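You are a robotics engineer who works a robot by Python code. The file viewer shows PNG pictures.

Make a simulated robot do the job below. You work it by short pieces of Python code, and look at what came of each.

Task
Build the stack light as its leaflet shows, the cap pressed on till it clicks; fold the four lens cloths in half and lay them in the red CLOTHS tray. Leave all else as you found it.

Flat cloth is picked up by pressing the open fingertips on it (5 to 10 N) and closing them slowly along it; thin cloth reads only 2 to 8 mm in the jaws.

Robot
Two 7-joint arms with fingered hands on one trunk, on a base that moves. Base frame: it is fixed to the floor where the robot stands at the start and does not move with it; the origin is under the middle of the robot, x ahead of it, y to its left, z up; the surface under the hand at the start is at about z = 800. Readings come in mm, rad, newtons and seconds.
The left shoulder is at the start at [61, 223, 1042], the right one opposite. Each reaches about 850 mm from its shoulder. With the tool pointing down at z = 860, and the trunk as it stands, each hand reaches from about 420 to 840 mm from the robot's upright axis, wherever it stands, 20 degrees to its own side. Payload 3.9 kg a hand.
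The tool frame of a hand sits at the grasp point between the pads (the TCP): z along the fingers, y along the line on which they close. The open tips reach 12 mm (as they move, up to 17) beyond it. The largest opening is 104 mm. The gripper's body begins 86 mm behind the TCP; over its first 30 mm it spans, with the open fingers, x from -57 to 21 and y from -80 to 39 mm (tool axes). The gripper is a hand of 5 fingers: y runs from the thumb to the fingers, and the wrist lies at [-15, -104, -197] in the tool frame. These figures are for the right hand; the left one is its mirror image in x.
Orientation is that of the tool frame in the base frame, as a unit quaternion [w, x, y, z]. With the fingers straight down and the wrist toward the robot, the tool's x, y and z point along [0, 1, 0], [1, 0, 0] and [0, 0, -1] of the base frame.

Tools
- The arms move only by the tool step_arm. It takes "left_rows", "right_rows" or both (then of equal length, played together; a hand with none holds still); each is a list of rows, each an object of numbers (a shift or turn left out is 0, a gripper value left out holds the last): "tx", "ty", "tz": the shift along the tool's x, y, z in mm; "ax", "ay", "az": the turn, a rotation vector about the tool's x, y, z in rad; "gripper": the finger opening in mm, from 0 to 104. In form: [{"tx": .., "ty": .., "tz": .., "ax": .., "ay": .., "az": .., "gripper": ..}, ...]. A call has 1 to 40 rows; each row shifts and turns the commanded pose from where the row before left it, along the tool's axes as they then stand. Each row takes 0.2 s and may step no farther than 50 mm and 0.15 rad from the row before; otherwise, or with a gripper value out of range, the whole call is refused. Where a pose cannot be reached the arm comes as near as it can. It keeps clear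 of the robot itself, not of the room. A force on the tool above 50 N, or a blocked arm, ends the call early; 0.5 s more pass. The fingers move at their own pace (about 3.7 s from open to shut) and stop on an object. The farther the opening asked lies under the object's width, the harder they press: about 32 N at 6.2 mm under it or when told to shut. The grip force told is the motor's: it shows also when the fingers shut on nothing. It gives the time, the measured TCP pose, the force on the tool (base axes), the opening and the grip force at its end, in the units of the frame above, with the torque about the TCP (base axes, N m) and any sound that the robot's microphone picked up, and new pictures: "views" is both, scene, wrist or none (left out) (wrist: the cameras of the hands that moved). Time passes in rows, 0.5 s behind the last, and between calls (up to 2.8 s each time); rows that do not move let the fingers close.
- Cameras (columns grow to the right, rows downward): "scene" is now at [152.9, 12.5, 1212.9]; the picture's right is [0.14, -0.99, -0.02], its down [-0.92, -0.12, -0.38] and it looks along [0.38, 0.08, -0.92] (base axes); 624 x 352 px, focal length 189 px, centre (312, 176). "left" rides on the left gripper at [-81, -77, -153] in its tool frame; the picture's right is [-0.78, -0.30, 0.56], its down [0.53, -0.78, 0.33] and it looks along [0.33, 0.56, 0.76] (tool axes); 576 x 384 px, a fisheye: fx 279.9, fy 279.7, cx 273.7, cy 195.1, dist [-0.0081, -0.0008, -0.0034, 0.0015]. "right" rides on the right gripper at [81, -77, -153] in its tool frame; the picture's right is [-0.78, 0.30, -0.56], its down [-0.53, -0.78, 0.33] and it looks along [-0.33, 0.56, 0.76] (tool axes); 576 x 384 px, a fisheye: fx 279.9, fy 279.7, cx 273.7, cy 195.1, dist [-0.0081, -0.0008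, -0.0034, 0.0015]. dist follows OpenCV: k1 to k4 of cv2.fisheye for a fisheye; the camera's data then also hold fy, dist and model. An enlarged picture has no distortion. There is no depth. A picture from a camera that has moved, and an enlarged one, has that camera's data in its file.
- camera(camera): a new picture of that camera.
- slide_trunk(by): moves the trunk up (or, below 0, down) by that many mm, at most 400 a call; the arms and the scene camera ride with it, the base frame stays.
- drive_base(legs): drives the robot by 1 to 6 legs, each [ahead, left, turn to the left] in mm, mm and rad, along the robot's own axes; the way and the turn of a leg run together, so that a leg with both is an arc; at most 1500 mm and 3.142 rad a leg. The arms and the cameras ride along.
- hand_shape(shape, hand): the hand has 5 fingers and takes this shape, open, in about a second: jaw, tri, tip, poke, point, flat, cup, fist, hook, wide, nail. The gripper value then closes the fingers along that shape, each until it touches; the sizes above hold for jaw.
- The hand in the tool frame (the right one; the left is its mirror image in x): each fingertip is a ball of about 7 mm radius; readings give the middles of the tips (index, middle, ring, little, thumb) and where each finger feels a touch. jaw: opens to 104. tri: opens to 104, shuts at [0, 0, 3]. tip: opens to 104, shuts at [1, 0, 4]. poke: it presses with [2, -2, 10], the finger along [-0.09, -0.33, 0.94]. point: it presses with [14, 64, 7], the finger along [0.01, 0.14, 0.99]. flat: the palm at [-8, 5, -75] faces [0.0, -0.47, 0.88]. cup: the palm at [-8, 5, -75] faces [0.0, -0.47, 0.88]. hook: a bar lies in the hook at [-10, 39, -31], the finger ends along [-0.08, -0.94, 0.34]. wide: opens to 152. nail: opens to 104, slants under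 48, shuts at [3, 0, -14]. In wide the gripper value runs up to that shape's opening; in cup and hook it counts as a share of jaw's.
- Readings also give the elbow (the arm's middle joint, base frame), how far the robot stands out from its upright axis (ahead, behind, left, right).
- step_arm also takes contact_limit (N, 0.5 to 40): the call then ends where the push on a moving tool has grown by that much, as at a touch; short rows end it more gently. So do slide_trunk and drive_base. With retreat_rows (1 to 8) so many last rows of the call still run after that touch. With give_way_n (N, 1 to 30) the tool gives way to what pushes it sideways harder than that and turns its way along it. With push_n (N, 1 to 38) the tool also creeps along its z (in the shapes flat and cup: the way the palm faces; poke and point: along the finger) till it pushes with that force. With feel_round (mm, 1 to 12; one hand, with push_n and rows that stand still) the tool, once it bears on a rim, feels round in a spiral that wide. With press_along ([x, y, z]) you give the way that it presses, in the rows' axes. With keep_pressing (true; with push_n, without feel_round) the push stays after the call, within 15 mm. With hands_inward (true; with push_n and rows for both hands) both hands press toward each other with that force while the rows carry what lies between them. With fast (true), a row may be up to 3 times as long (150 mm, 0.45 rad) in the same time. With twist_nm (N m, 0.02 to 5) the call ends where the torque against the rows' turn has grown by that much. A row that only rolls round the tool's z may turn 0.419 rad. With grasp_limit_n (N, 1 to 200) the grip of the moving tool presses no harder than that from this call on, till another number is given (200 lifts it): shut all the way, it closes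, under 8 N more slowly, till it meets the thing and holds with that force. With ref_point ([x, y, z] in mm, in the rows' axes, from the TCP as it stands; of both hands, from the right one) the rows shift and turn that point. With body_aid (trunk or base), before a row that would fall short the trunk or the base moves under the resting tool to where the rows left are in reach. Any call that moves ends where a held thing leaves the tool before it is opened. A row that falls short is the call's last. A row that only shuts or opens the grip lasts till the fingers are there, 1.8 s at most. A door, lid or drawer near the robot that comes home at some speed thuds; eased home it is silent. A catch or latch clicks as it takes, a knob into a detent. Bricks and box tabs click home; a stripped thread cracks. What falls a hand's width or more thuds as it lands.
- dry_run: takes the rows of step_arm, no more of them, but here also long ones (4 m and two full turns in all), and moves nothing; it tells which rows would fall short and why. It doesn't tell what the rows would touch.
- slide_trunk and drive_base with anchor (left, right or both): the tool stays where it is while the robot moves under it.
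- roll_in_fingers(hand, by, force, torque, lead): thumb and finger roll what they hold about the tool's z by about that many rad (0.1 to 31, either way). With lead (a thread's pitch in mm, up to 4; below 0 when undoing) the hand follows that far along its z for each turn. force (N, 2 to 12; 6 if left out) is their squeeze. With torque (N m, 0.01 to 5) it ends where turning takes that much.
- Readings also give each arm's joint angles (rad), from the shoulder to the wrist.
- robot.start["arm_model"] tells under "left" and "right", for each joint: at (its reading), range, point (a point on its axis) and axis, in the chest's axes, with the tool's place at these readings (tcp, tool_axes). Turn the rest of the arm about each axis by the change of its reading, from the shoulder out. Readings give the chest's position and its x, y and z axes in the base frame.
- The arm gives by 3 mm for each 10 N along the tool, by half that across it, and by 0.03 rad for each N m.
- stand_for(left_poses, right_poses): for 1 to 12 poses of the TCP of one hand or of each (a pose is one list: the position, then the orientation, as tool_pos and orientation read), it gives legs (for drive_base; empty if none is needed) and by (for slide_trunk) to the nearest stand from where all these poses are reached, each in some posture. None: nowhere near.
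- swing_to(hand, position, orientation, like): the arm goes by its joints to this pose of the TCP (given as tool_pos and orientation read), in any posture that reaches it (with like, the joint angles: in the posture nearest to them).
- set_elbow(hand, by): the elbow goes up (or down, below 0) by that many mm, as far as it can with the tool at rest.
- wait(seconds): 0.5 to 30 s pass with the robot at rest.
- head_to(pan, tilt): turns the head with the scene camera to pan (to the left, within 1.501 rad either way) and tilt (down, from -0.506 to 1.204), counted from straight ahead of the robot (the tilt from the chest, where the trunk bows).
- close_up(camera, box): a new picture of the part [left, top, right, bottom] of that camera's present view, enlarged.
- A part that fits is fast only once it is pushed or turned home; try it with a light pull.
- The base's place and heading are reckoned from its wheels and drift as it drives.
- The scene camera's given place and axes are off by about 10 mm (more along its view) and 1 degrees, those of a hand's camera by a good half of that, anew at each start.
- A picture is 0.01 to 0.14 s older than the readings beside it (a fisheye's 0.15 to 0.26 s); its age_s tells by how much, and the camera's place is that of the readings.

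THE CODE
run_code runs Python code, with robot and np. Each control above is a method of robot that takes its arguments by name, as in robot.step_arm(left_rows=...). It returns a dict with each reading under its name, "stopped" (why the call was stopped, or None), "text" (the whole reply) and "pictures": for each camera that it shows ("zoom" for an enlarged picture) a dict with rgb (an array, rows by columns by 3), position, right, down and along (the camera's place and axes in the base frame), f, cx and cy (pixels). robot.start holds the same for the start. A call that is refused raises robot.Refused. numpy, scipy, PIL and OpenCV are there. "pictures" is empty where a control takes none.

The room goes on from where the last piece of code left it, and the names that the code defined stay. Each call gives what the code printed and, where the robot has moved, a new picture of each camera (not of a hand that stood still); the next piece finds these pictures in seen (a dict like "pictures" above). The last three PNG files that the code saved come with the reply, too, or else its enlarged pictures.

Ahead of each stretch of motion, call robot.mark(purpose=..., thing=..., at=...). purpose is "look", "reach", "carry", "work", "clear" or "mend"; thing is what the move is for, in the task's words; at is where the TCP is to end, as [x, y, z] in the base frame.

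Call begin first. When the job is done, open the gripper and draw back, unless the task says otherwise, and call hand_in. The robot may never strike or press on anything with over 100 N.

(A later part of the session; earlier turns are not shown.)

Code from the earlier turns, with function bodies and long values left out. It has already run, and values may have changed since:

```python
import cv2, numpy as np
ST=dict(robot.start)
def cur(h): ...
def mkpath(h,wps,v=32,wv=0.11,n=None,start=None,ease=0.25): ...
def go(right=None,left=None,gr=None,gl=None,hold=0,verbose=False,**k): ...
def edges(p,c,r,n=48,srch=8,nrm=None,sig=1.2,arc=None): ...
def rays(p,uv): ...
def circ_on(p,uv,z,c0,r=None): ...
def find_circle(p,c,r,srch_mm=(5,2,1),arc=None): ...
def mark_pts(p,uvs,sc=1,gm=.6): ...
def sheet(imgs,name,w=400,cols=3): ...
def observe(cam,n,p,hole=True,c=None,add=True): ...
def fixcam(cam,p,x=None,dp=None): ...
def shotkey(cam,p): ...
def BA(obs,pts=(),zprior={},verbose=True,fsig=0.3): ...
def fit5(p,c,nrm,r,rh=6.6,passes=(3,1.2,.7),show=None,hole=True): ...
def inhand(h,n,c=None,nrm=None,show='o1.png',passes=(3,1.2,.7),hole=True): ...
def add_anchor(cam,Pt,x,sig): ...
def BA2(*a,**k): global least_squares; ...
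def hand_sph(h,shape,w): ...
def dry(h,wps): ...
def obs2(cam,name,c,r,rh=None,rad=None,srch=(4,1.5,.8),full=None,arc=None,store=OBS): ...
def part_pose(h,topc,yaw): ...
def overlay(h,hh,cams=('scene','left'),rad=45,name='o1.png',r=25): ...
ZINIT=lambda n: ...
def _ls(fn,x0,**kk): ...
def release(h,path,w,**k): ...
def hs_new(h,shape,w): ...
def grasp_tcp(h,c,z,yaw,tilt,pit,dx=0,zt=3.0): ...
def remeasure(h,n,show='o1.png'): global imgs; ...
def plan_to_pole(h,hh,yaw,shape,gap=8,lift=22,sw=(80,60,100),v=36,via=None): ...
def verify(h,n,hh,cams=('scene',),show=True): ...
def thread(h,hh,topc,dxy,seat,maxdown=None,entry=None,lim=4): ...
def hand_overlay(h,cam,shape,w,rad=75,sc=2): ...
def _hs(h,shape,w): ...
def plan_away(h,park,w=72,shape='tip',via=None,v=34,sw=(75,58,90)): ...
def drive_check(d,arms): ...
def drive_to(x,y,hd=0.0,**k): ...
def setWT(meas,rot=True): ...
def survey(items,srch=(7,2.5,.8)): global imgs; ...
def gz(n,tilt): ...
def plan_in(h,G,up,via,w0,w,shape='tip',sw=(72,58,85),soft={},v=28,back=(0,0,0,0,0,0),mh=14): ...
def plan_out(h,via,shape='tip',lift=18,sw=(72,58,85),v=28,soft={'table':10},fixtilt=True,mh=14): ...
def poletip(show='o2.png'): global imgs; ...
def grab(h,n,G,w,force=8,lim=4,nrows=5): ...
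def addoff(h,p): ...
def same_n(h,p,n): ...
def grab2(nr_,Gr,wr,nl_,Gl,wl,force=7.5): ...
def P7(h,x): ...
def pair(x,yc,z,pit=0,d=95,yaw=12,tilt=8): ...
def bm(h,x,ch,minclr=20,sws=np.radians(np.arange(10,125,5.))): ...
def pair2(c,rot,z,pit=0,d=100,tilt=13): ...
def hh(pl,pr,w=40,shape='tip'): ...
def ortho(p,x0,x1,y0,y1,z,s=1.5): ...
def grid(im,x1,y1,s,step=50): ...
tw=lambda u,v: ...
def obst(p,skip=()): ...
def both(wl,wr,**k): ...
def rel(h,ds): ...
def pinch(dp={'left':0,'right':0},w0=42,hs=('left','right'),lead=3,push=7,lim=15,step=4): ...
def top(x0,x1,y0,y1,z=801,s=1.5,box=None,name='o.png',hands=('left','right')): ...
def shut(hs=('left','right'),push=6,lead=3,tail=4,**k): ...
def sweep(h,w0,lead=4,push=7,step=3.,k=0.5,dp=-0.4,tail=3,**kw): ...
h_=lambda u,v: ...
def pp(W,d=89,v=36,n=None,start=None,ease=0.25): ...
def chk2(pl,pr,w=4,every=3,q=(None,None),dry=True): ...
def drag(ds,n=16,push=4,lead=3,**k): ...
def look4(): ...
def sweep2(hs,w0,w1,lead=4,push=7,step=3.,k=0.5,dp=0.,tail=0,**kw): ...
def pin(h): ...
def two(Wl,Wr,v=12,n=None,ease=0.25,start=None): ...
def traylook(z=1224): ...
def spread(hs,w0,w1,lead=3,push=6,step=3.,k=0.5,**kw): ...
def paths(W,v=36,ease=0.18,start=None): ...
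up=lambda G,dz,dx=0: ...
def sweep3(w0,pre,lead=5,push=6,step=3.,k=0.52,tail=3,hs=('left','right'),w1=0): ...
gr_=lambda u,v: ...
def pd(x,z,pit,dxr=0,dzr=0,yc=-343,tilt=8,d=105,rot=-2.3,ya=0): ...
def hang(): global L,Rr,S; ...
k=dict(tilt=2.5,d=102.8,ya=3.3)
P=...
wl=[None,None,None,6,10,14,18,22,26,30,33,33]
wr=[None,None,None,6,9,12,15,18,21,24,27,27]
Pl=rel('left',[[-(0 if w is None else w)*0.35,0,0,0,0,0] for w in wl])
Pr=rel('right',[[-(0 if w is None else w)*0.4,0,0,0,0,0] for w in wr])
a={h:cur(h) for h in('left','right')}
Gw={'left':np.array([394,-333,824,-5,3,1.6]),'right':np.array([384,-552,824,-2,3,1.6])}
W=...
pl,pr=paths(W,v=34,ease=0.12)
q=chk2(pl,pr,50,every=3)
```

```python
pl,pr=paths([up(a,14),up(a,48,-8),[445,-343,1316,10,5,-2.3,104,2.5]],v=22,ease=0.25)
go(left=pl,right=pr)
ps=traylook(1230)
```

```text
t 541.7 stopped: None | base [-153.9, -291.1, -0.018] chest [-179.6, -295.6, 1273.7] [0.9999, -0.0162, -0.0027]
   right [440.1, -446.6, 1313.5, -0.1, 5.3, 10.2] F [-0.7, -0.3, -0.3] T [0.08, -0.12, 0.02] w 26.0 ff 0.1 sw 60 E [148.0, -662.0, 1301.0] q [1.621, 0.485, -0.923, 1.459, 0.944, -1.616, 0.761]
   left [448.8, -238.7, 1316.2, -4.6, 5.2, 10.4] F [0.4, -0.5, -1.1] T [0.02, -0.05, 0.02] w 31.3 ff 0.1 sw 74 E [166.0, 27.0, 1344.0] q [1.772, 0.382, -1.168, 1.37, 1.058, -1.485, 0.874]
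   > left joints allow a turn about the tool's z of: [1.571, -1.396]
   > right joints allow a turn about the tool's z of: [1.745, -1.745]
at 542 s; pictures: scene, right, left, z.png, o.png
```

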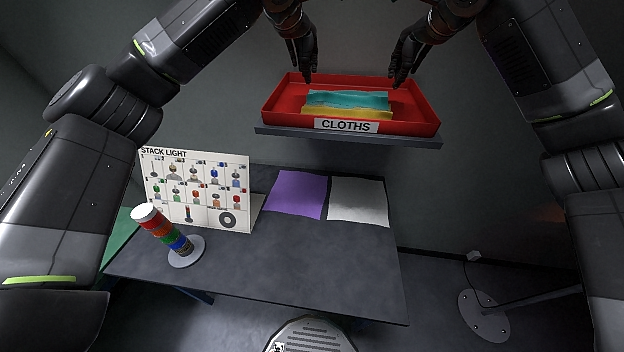

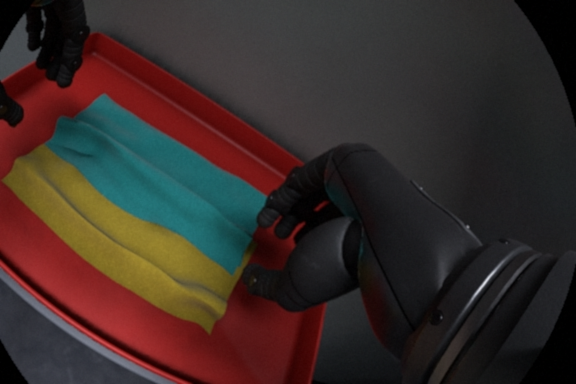

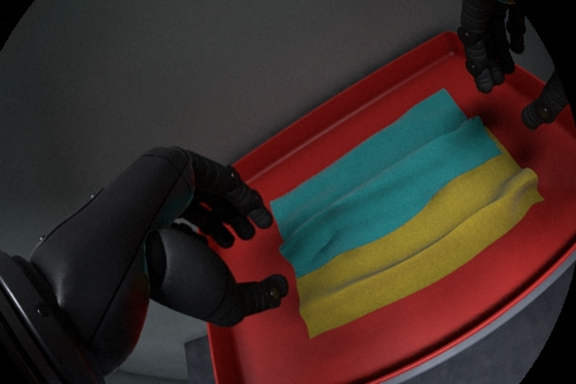

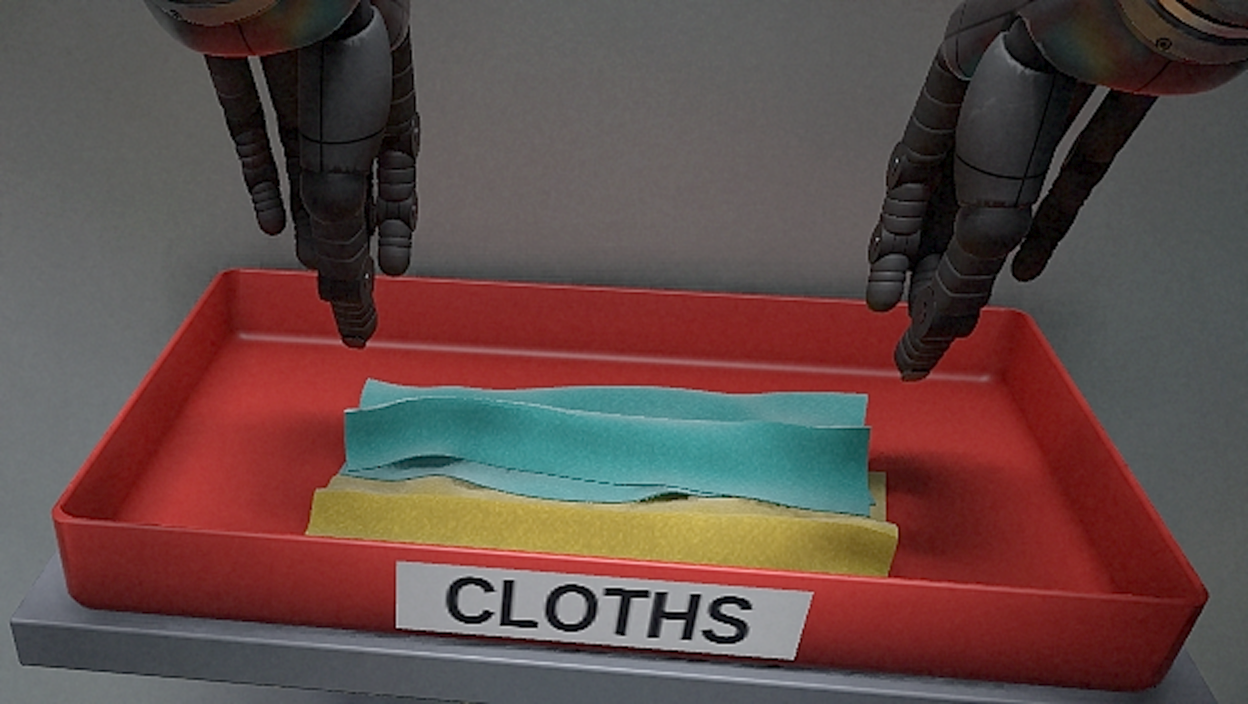

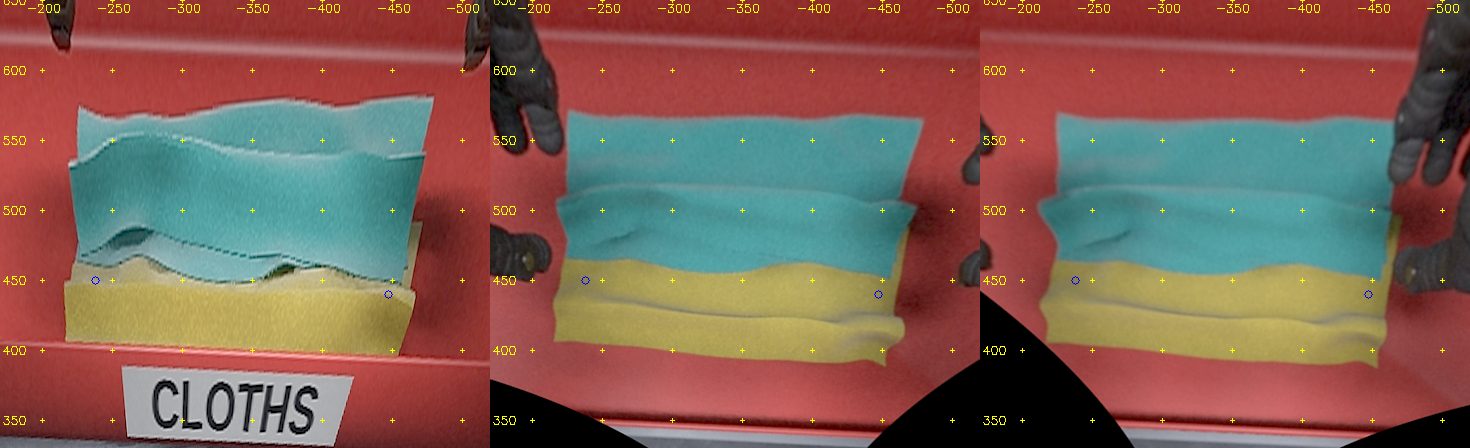

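```python
robot.mark(purpose='reach',thing='white lens cloth',at=[389,-442,824])
W=[[335,-347,1320,22,8,-2.3,105,1],[266,-350,1262,22,8,-2.3,105,1],[250,-368,1135,10,6,-2.5,106,1],[268,-410,985,3,4,-3,108,1],[338,-437,880,2,3,-3.5,110,1.5],Gw]
pl,pr=paths(W,v=34,ease=0.15)
q=chk2(pl,pr,57,every=6)
if q[2]:
    go(left=pl,right=pr,gl=57,gr=57)
    ps=top(290,490,-610,-280,z=801,s=1.9)
```

```text
0 [449, -239, 1316, -5, 5, 10] rim:70 shelf:78 | sw 74 arm rim:115 rim:152 rim:182 | j6 0.53
6 [301, -243, 1303, -3, 8, 22] rim:44 shelf:83 | sw 80 arm base:157 rim:215 rim:240 | j6 0.34
12 [255, -265, 1118, -4, 6, 9] shelf:37 rim:56 | sw 81 arm base:84 base:141 rim:185 | j4 0.24
18 [298, -315, 938, -4, 3, 2] shelf:116 table:126 | sw 81 arm base:103 base:106 shelf:114 | j6 0.62
24 [394, -333, 824, -5, 3, 2] table:12 shelf:140 | sw 82 arm shelf:147 shelf:133 shelf:103 | j2 0.56
0 [440, -447, 1314, 0, 5, 10] rim:69 shelf:76 | sw 60 arm rim:94 rim:131 rim:167 | j6 0.39
6 [293, -453, 1303, -1, 8, 22] rim:44 shelf:83 | sw 63 arm shelf:154 rim:210 rim:240 | j6 0.24
12 [246, -478, 1118, -2, 6, 9] shelf:37 rim:57 | sw 71 arm rim:186 rim:186 rim:186 | j4 0.08
18 [285, -533, 938, -2, 3, 2] shelf:119 table:126 | sw 79 arm shelf:128 shelf:128 shelf:128 | j4 0.42
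24 [384, -552, 824, -2, 3, 2] table:12 shelf:141 | sw 77 arm shelf:148 shelf:148 shelf:139 | j4 1.04
hands 15.0
every row is in reach
t 547.8 stopped: None | base [-153.9, -291.1, -0.018] chest [-180.3, -296.9, 1272.9] [0.9999, -0.0162, -0.0022]
   right [385.4, -554.5, 824.3, -1.8, 3.0, 1.7] F [-1.0, -0.6, -0.3] T [0.12, -0.16, 0.03] w 55.4 ff 0.1 sw 78 E [31.0, -737.0, 1104.0] q [0.791, 0.773, -1.203, 1.477, 0.525, -0.81, 0.965]
   left [394.1, -331.7, 823.1, -5.0, 2.6, 1.8] F [-0.1, -0.6, -0.9] T [0.06, -0.07, 0.06] w 56.4 ff 0.1 sw 83 E [150.0, -45.0, 1121.0] q [1.091, 0.159, -1.67, 1.199, 0.475, -0.965, 1.4]
   > left joints allow a turn about the tool's z of: [0.698, -1.047]
   > right joints allow a turn about the tool's z of: [2.094, -0.524]
at 548 s; pictures: scene, right, left, o.png
```

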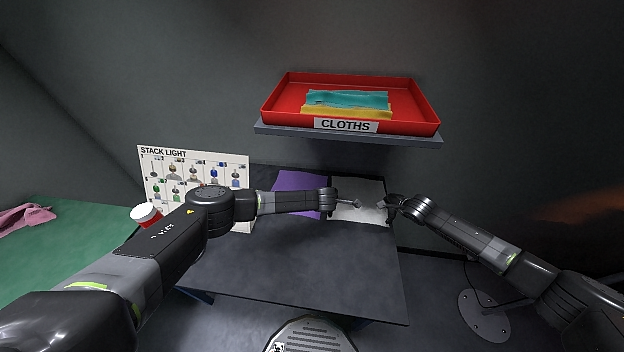

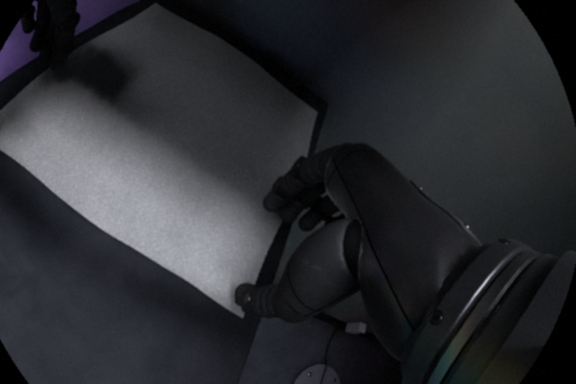

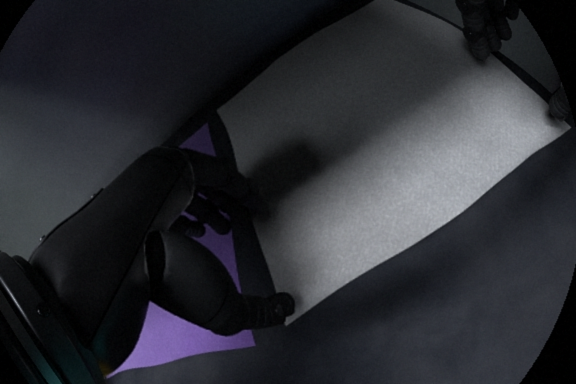

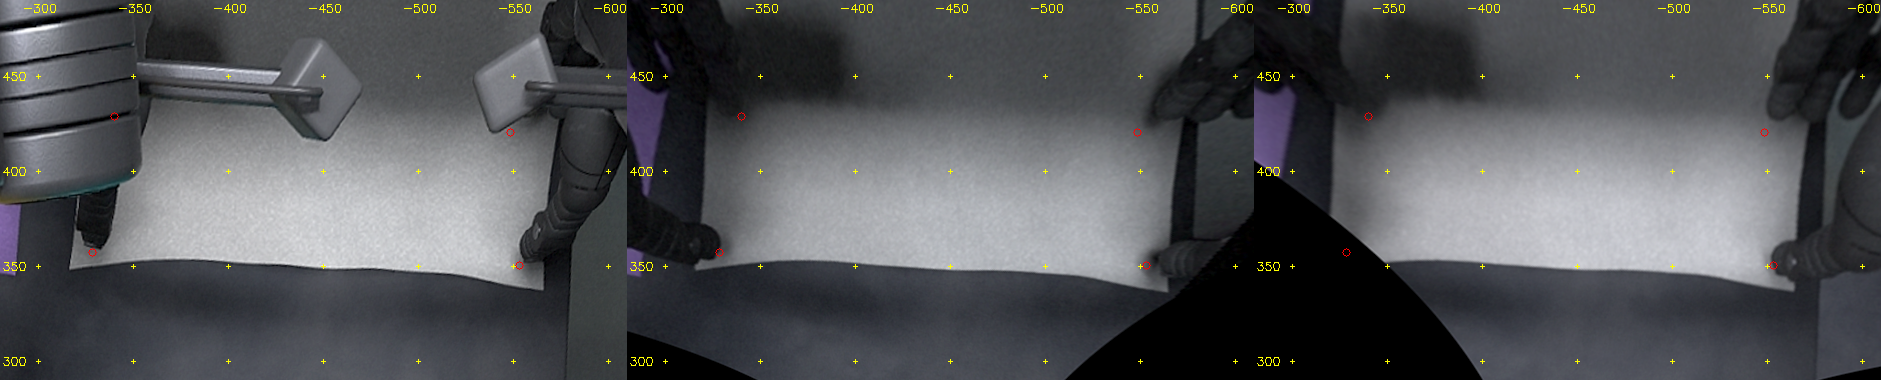

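```python
pl,pr=two([[394.5,-336.5,815.5,-5,3,1.6]],[[384,-551.5,815.5,-2,3,1.6]],n=2,ease=0.3)
go(left=pl,right=pr)
r=sweep2(['left','right'],57,39,lead=4,push=9,k=0.15,tail=0)
print(ST['left_fingertips'],ST['right_fingertips'])
ps=top(290,490,-610,-280,z=801,s=1.9)
look4()
```

```text
t 548.7 stopped: None | base [-153.9, -291.1, -0.018] chest [-180.3, -297.1, 1272.9] [0.9999, -0.0162, -0.0022]
   right [383.4, -551.4, 815.9, -1.8, 3.0, 1.7] F [-0.9, -0.6, -0.6] T [0.13, -0.17, 0.04] w 55.4 ff 0.0 sw 78 E [31.0, -734.0, 1100.0] q [0.775, 0.759, -1.203, 1.464, 0.503, -0.801, 0.977]
   left [394.3, -336.6, 815.8, -5.0, 3.1, 1.4] F [0.1, -0.1, -0.7] T [-0.01, -0.03, 0.01] w 56.4 ff 0.0 sw 82 E [148.0, -52.0, 1117.0] q [1.077, 0.14, -1.667, 1.161, 0.48, -0.944, 1.393]
   > left joints allow a turn about the tool's z of: [0.698, -1.047]
   > right joints allow a turn about the tool's z of: [2.094, -0.524]
t 550.8 stopped: stopped in row 6 (right hand): the held thing left the tool; the commanded pose is now the measured one | base [-153.7, -291.1, -0.018] chest [-180.2, -296.9, 1272.8] [0.9999, -0.016, -0.0021]
   right [385.2, -550.0, 812.7, -1.7, 3.1, 1.4] F [1.6, -0.3, 4.1] T [0.07, 0.0, 0.0] w 52.0 ff 0.0 sw 78 E [32.0, -731.0, 1098.0] q [0.775, 0.749, -1.201, 1.445, 0.511, -0.794, 0.965]
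   left [398.0, -337.8, 812.3, -5.0, 3.1, 1.5] F [1.2, -1.0, 2.8] T [0.12, -0.01, 0.09] w 48.3 ff 0.0 sw 82 E [148.0, -56.0, 1114.0] q [1.07, 0.127, -1.662, 1.129, 0.476, -0.929, 1.382]
   > left joints allow a turn about the tool's z of: [0.698, -1.047]
   > right joints allow a turn about the tool's z of: [2.094, -0.349]
   > stopped in row 6 (right hand): the held thing left the tool; the commanded pose is now the measured one
[[-5.6, 32.8, 4.1], [11.2, 33.6, 4.3], [28.6, 33.4, 0.7], [42.2, 34.4, -11.9], [0.3, -30.2, 2.6]] [[6.2, 31.3, 4.1], [-10.8, 32.0, 3.7], [-26.7, 33.6, 1.1], [-41.3, 35.5, -11.6], [-0.2, -35.5, 3.1]]
at 551 s; pictures: scene, right, left, o.png, z.png
```

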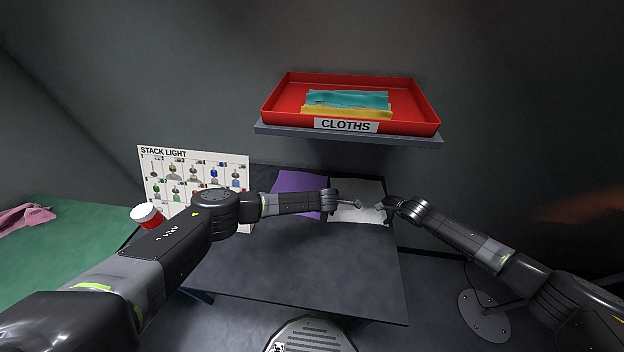

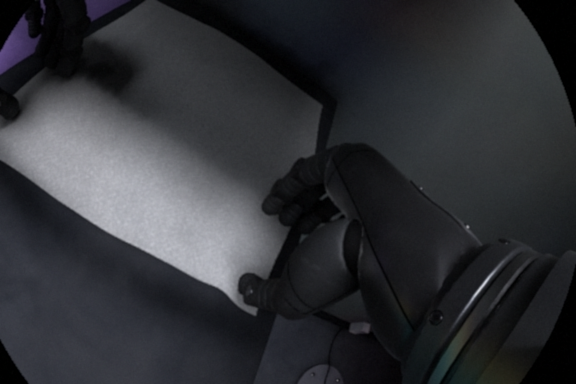

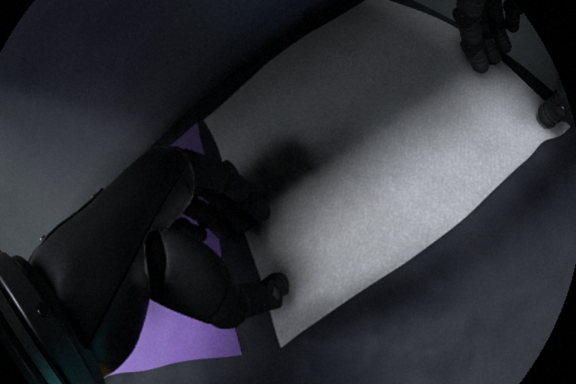

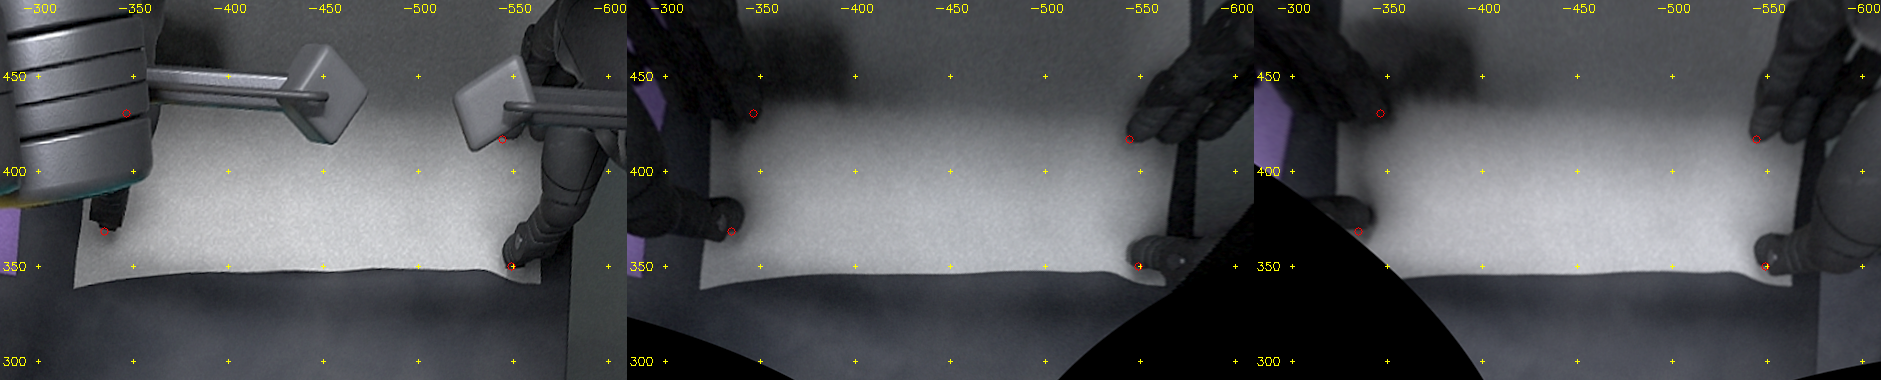

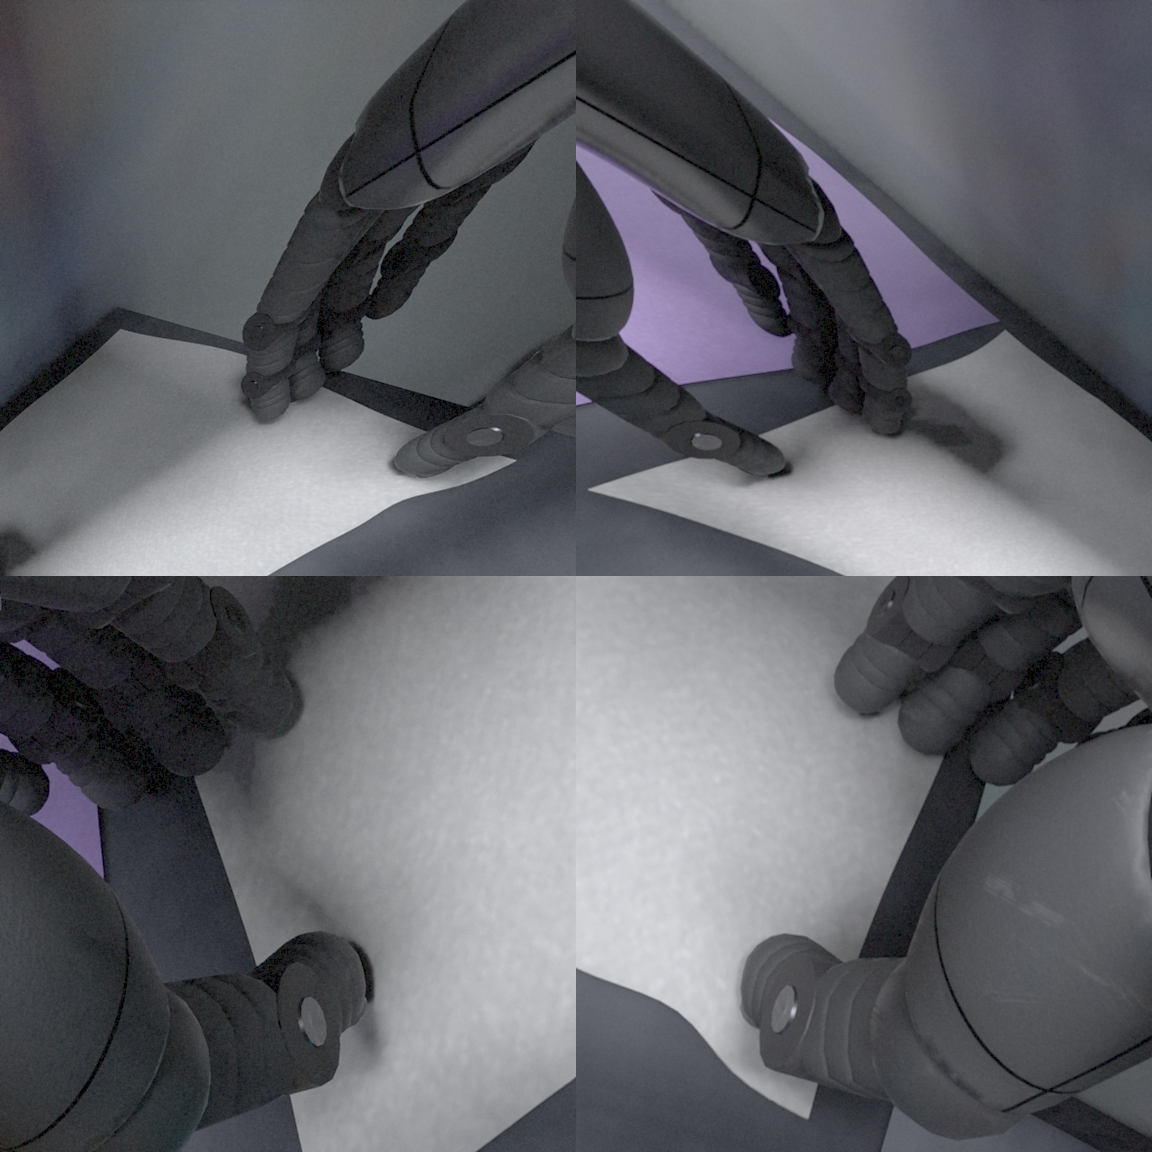

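```python
def sweep4(w0,w1,pre={},lead=3,push=8,step=3.,k=0.2,tail=0,hs=('left','right'),dp={}):
    a={}; n=None
    for h in hs:
        u=w0[h] if isinstance(w0,dict) else w0; v=w1[h] if isinstance(w1,dict) else w1; kk=k[h] if isinstance(k,dict) else k
        ws=[None]*lead+list(np.arange(u-step,v+1.4,-step))+[v]*(1+tail); a['g'+h[0]]=ws; a[h]=(u,kk)
    n=max(len(a['g'+h[0]]) for h in hs)
    for h in hs:
        ws=a['g'+h[0]]; ws+= [ws[-1]]*(n-len(ws)); u,kk=a[h]; y=np.radians(cur(h)[3]); p=np.array(pre.get(h,[0]*6),float)
        a[h]=rel(h,[p+[-(u-(u if w is None else w))*kk*np.cos(y),-(u-(u if w is None else w))*kk*np.sin(y),0,0,0,dp.get(h,0)*(u-(u if w is None else w))/max(u-ws[-1],1)] for w in ws])
    return go(**a,push_n=push)
r=sweep4({'left':48,'right':51},{'left':33,'right':36},pre={'left':[0,0,0,0,0,1.3],'right':[0,0,0,0,0,.2]},push=9,k={'left':0.3,'right':0.2})
print(ST['left_fingertips'],ST['right_fingertips'])
ps=top(290,490,-610,-280,z=801,s=1.9)
look4()
```

```text
t 556.1 stopped: None | base [-153.8, -291.1, -0.018] chest [-182.9, -296.3, 1272.9] [0.9999, -0.0162, 0.0]
   right [383.2, -549.6, 811.1, -1.8, 3.1, 2.2] F [3.0, -1.6, 10.1] T [0.04, -0.24, 0.04] w 23.2 ff 0.5 sw 78 E [30.0, -731.0, 1095.0] q [0.761, 0.747, -1.196, 1.443, 0.485, -0.782, 0.977]
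   left [390.6, -338.3, 812.8, -5.1, 3.0, 2.4] F [-1.7, 0.4, 10.2] T [0.05, 0.24, 0.0] w 25.5 ff 0.2 sw 81 E [146.0, -53.0, 1112.1] q [1.059, 0.136, -1.663, 1.162, 0.44, -0.944, 1.408]
   > left joints allow a turn about the tool's z of: [0.698, -1.047]
   > right joints allow a turn about the tool's z of: [2.094, -0.349]
[[-5.3, 18.0, 4.5], [10.8, 21.2, 3.3], [27.6, 14.5, 0.1], [42.2, 16.9, -12.6], [-1.2, -20.5, 2.4]] [[5.6, 16.3, 2.6], [-10.9, 21.4, 2.8], [-26.9, 12.8, 1.0], [-43.5, 15.9, -11.7], [1.0, -12.4, 0.8]]
at 556 s; pictures: scene, right, left, o.png, z.png
```

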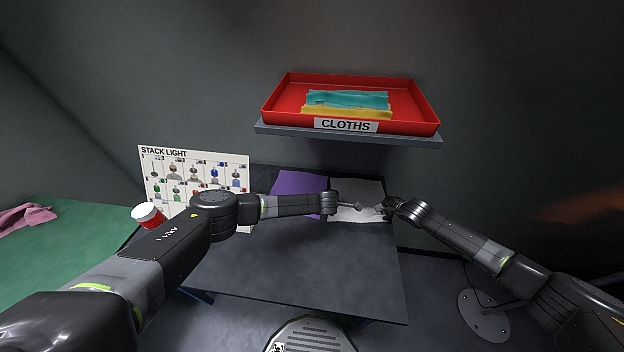

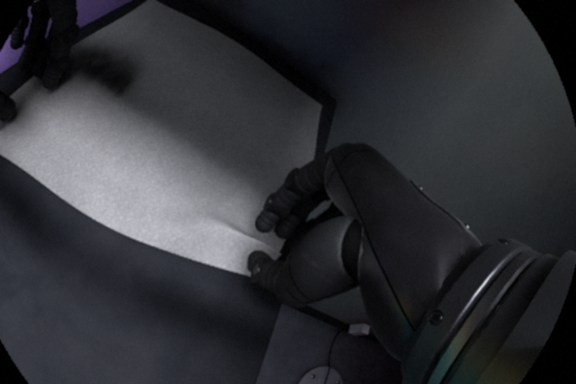

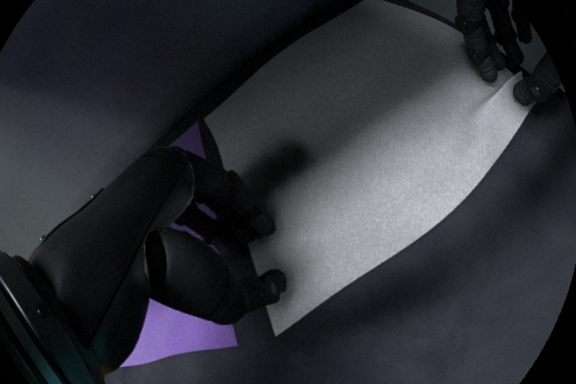

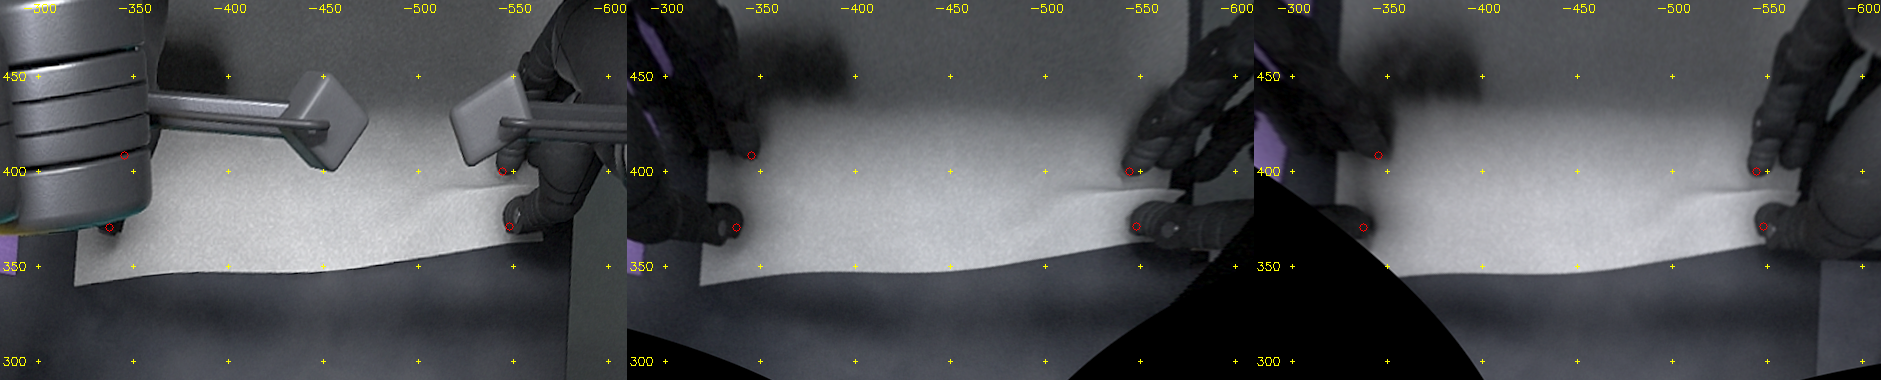

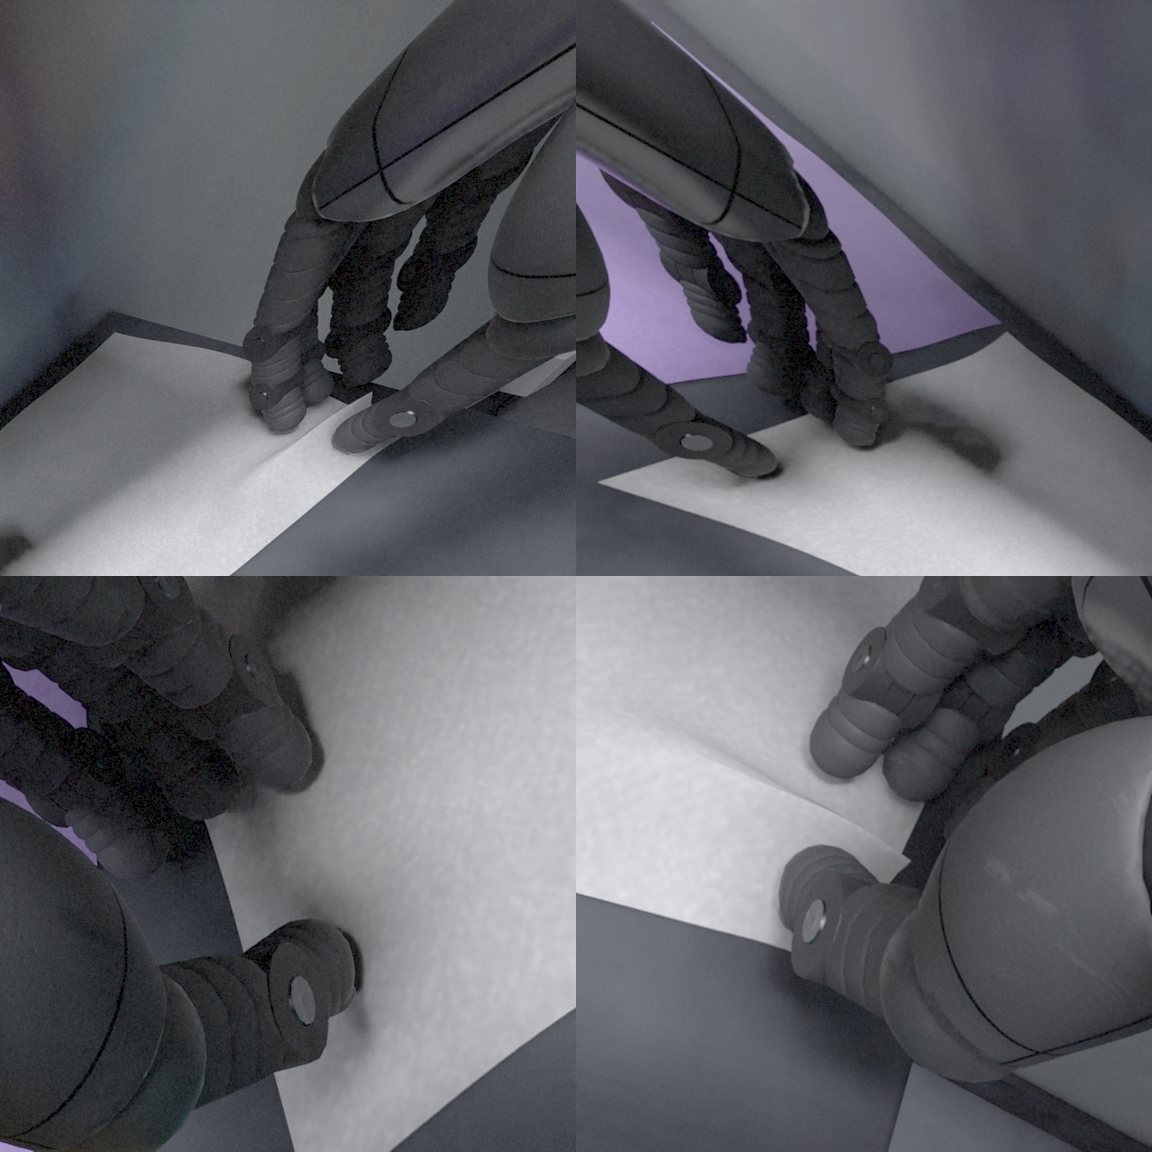

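```python
robot.mark(purpose='mend',thing='white lens cloth',at=[392,-337,813])
a=cur('left')
pl=np.array([a,a+[0,0,4,0,0,0],a+[-2,0.5,7,0,0,0],a+[-4,1,7,0,0,0],a+[-6,1.5,7,0,0,0],a+[-7.5,2,7,0,0,0],a+[-7.5,2,5,0,0,0],a+[-7.5,2,2.5,0,0,0]])
go(left=pl,gl=[None,54,54,54,54,54,54])
print(cur('left'),pin('left'))
r=sweep4({'left':54,'right':30},{'left':33,'right':0},lead=3,push=8,k={'left':-0.3,'right':0.0})
print(ST['left_fingertips'],ST['right_fingertips'])
ps=top(290,490,-610,-280,z=801,s=1.9)
look4()
```

```text
t 557.5 stopped: stopped in row 1 (left hand): the held thing left the tool; the commanded pose is now the measured one | base [-153.9, -291.0, -0.018] chest [-180.2, -296.8, 1272.8] [0.9999, -0.0162, -0.0023]
   left [393.2, -337.8, 813.9, -5.0, 2.9, 2.5] F [1.6, -0.1, 1.2] T [0.01, 0.02, 0.0] w 31.7 ff 0.1 sw 81 E [146.0, -52.0, 1112.0] q [1.061, 0.14, -1.66, 1.169, 0.435, -0.951, 1.408]
   > left joints allow a turn about the tool's z of: [0.698, -1.047]
   > stopped in row 1 (left hand): the held thing left the tool; the commanded pose is now the measured one
[ 393.2        -337.8         813.9          -4.96577822    2.89457287
    2.47860737] [ 392.82111418 -336.68757962  810.39247717]
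t 562.0 stopped: None | base [-153.9, -291.0, -0.018] chest [-182.4, -295.8, 1272.9] [0.9999, -0.0161, -0.0005]
   left_mean force [0.43, -0.51, 8.24]
   right_mean force [1.01, -0.42, 8.92]
   right [385.6, -546.5, 811.1, -1.5, 3.2, 2.6] F [-0.8, 1.7, 9.7] T [-0.04, -0.31, 0.04] w 7.6 ff 32.3 sw 77 E [31.0, -729.0, 1094.0] q [0.759, 0.74, -1.19, 1.44, 0.476, -0.777, 0.979]
   left [399.4, -338.7, 813.1, -5.1, 3.1, 2.5] F [1.3, -0.9, 7.4] T [0.01, 0.1, 0.04] w 32.2 ff 0.1 sw 81 E [146.0, -58.0, 1112.0] q [1.059, 0.12, -1.651, 1.121, 0.449, -0.925, 1.384]
   > left joints allow a turn about the tool's z of: [0.698, -1.047]
   > right joints allow a turn about the tool's z of: [2.094, -0.349]
[[-5.9, 23.0, 4.2], [11.3, 23.9, 4.3], [26.7, 24.2, -0.4], [41.7, 25.9, -11.9], [-1.3, -22.3, 2.9]] [[4.1, 9.0, 2.7], [-13.0, 14.3, 3.4], [-27.1, 6.5, 0.8], [-44.2, 9.3, -12.0], [-3.9, 3.9, -2.8]]
at 562 s; pictures: scene, right, left, o.png, z.png
```

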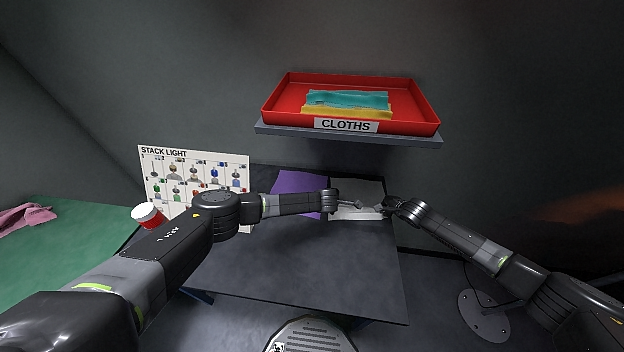

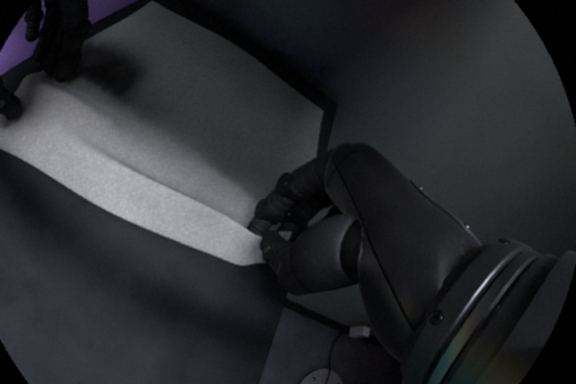

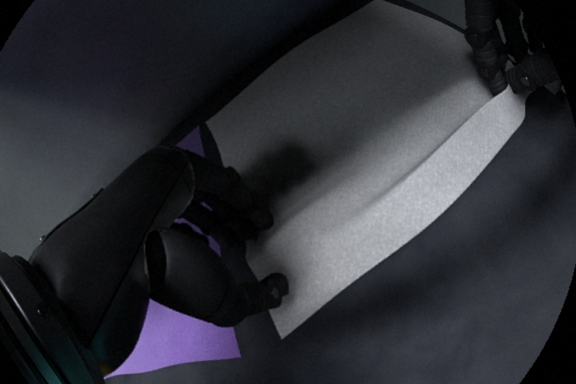

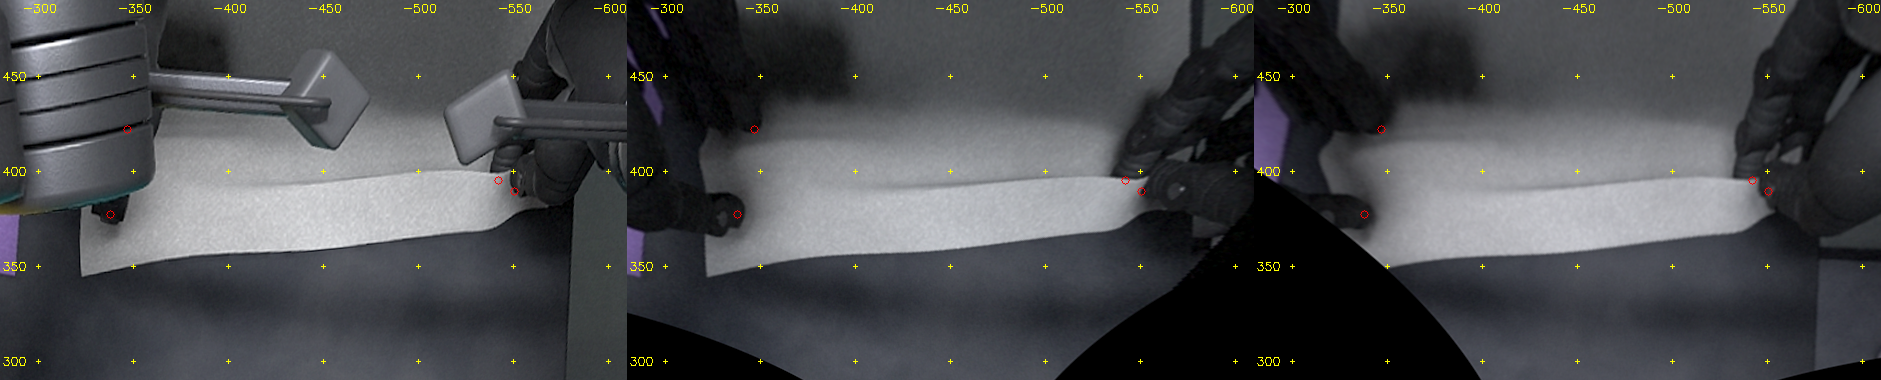

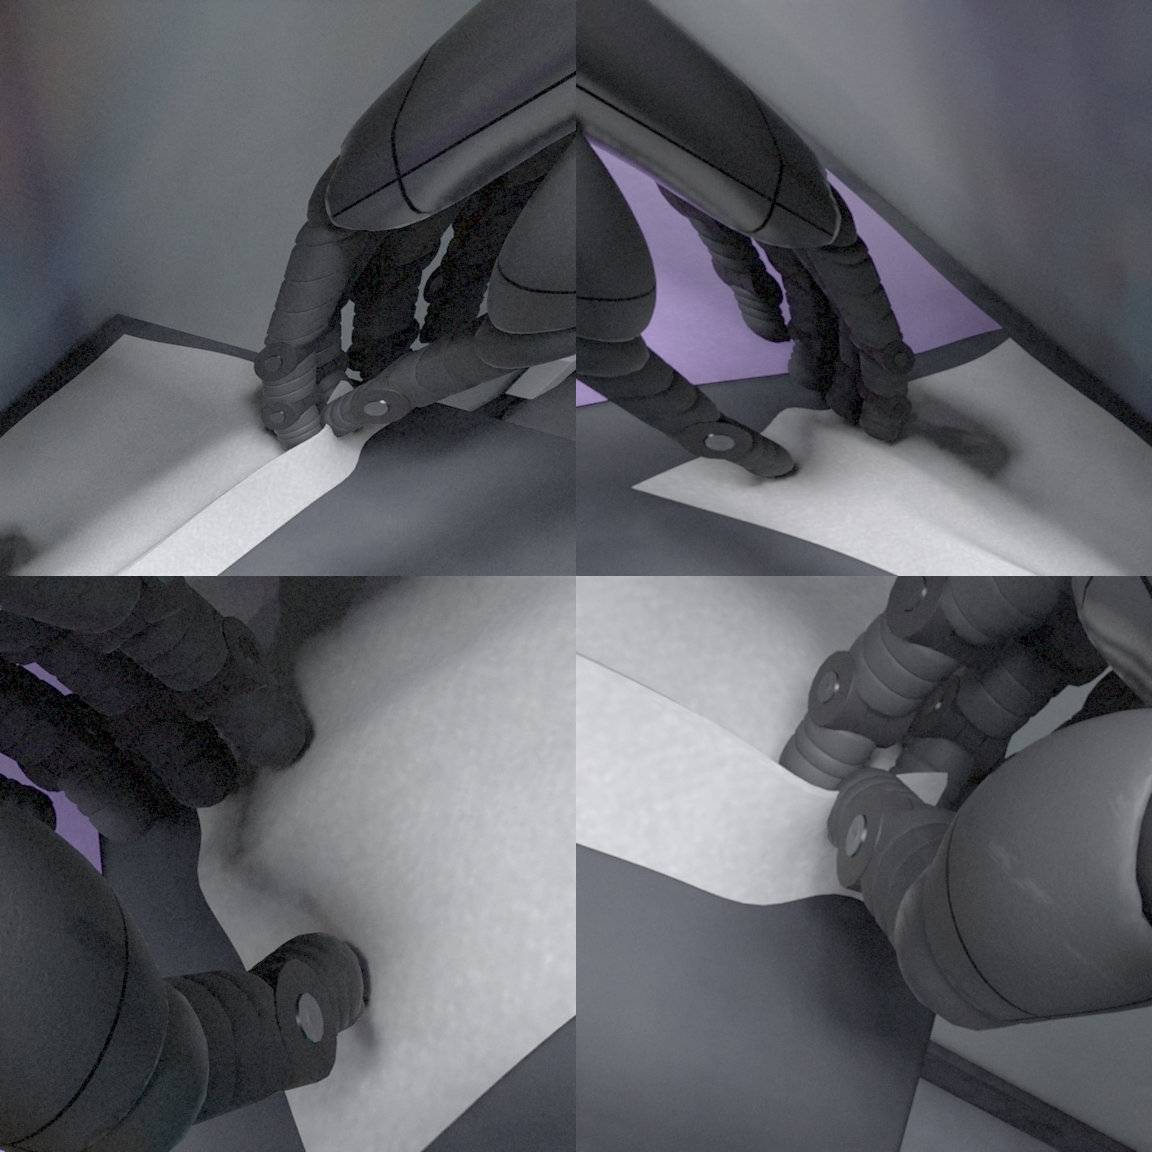

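```python
def goto(h,wps,g=None,n=None,v=10,tries=3):
    for t in range(tries):
        p=mkpath(h,wps,v=v,n=n,ease=0.25)
        r=go(**{h:p,'g'+h[0]:g})
        if not r['stopped'] or 'held thing left' not in r['stopped']: return r
    return r
goto('left',[[398,-338.5,824,-5,3,2.4],[384,-337,824,-5,3,2.4]],g=45,n=6)
ps=top(290,490,-610,-280,z=801,s=1.9)
look4()
```

```text
t 563.5 stopped: None | base [-153.9, -291.1, -0.018] chest [-182.2, -296.0, 1272.9] [0.9999, -0.0162, -0.0007]
   left [383.6, -336.1, 820.5, -5.0, 3.0, 2.6] F [0.0, -0.6, -0.8] T [0.06, -0.07, 0.05] w 44.6 ff 0.0 sw 80 E [145.0, -44.0, 1111.0] q [1.054, 0.162, -1.644, 1.23, 0.415, -0.99, 1.419]
   > left joints allow a turn about the tool's z of: [0.698, -1.222]
at 564 s; pictures: scene, left, o.png, z.png
```

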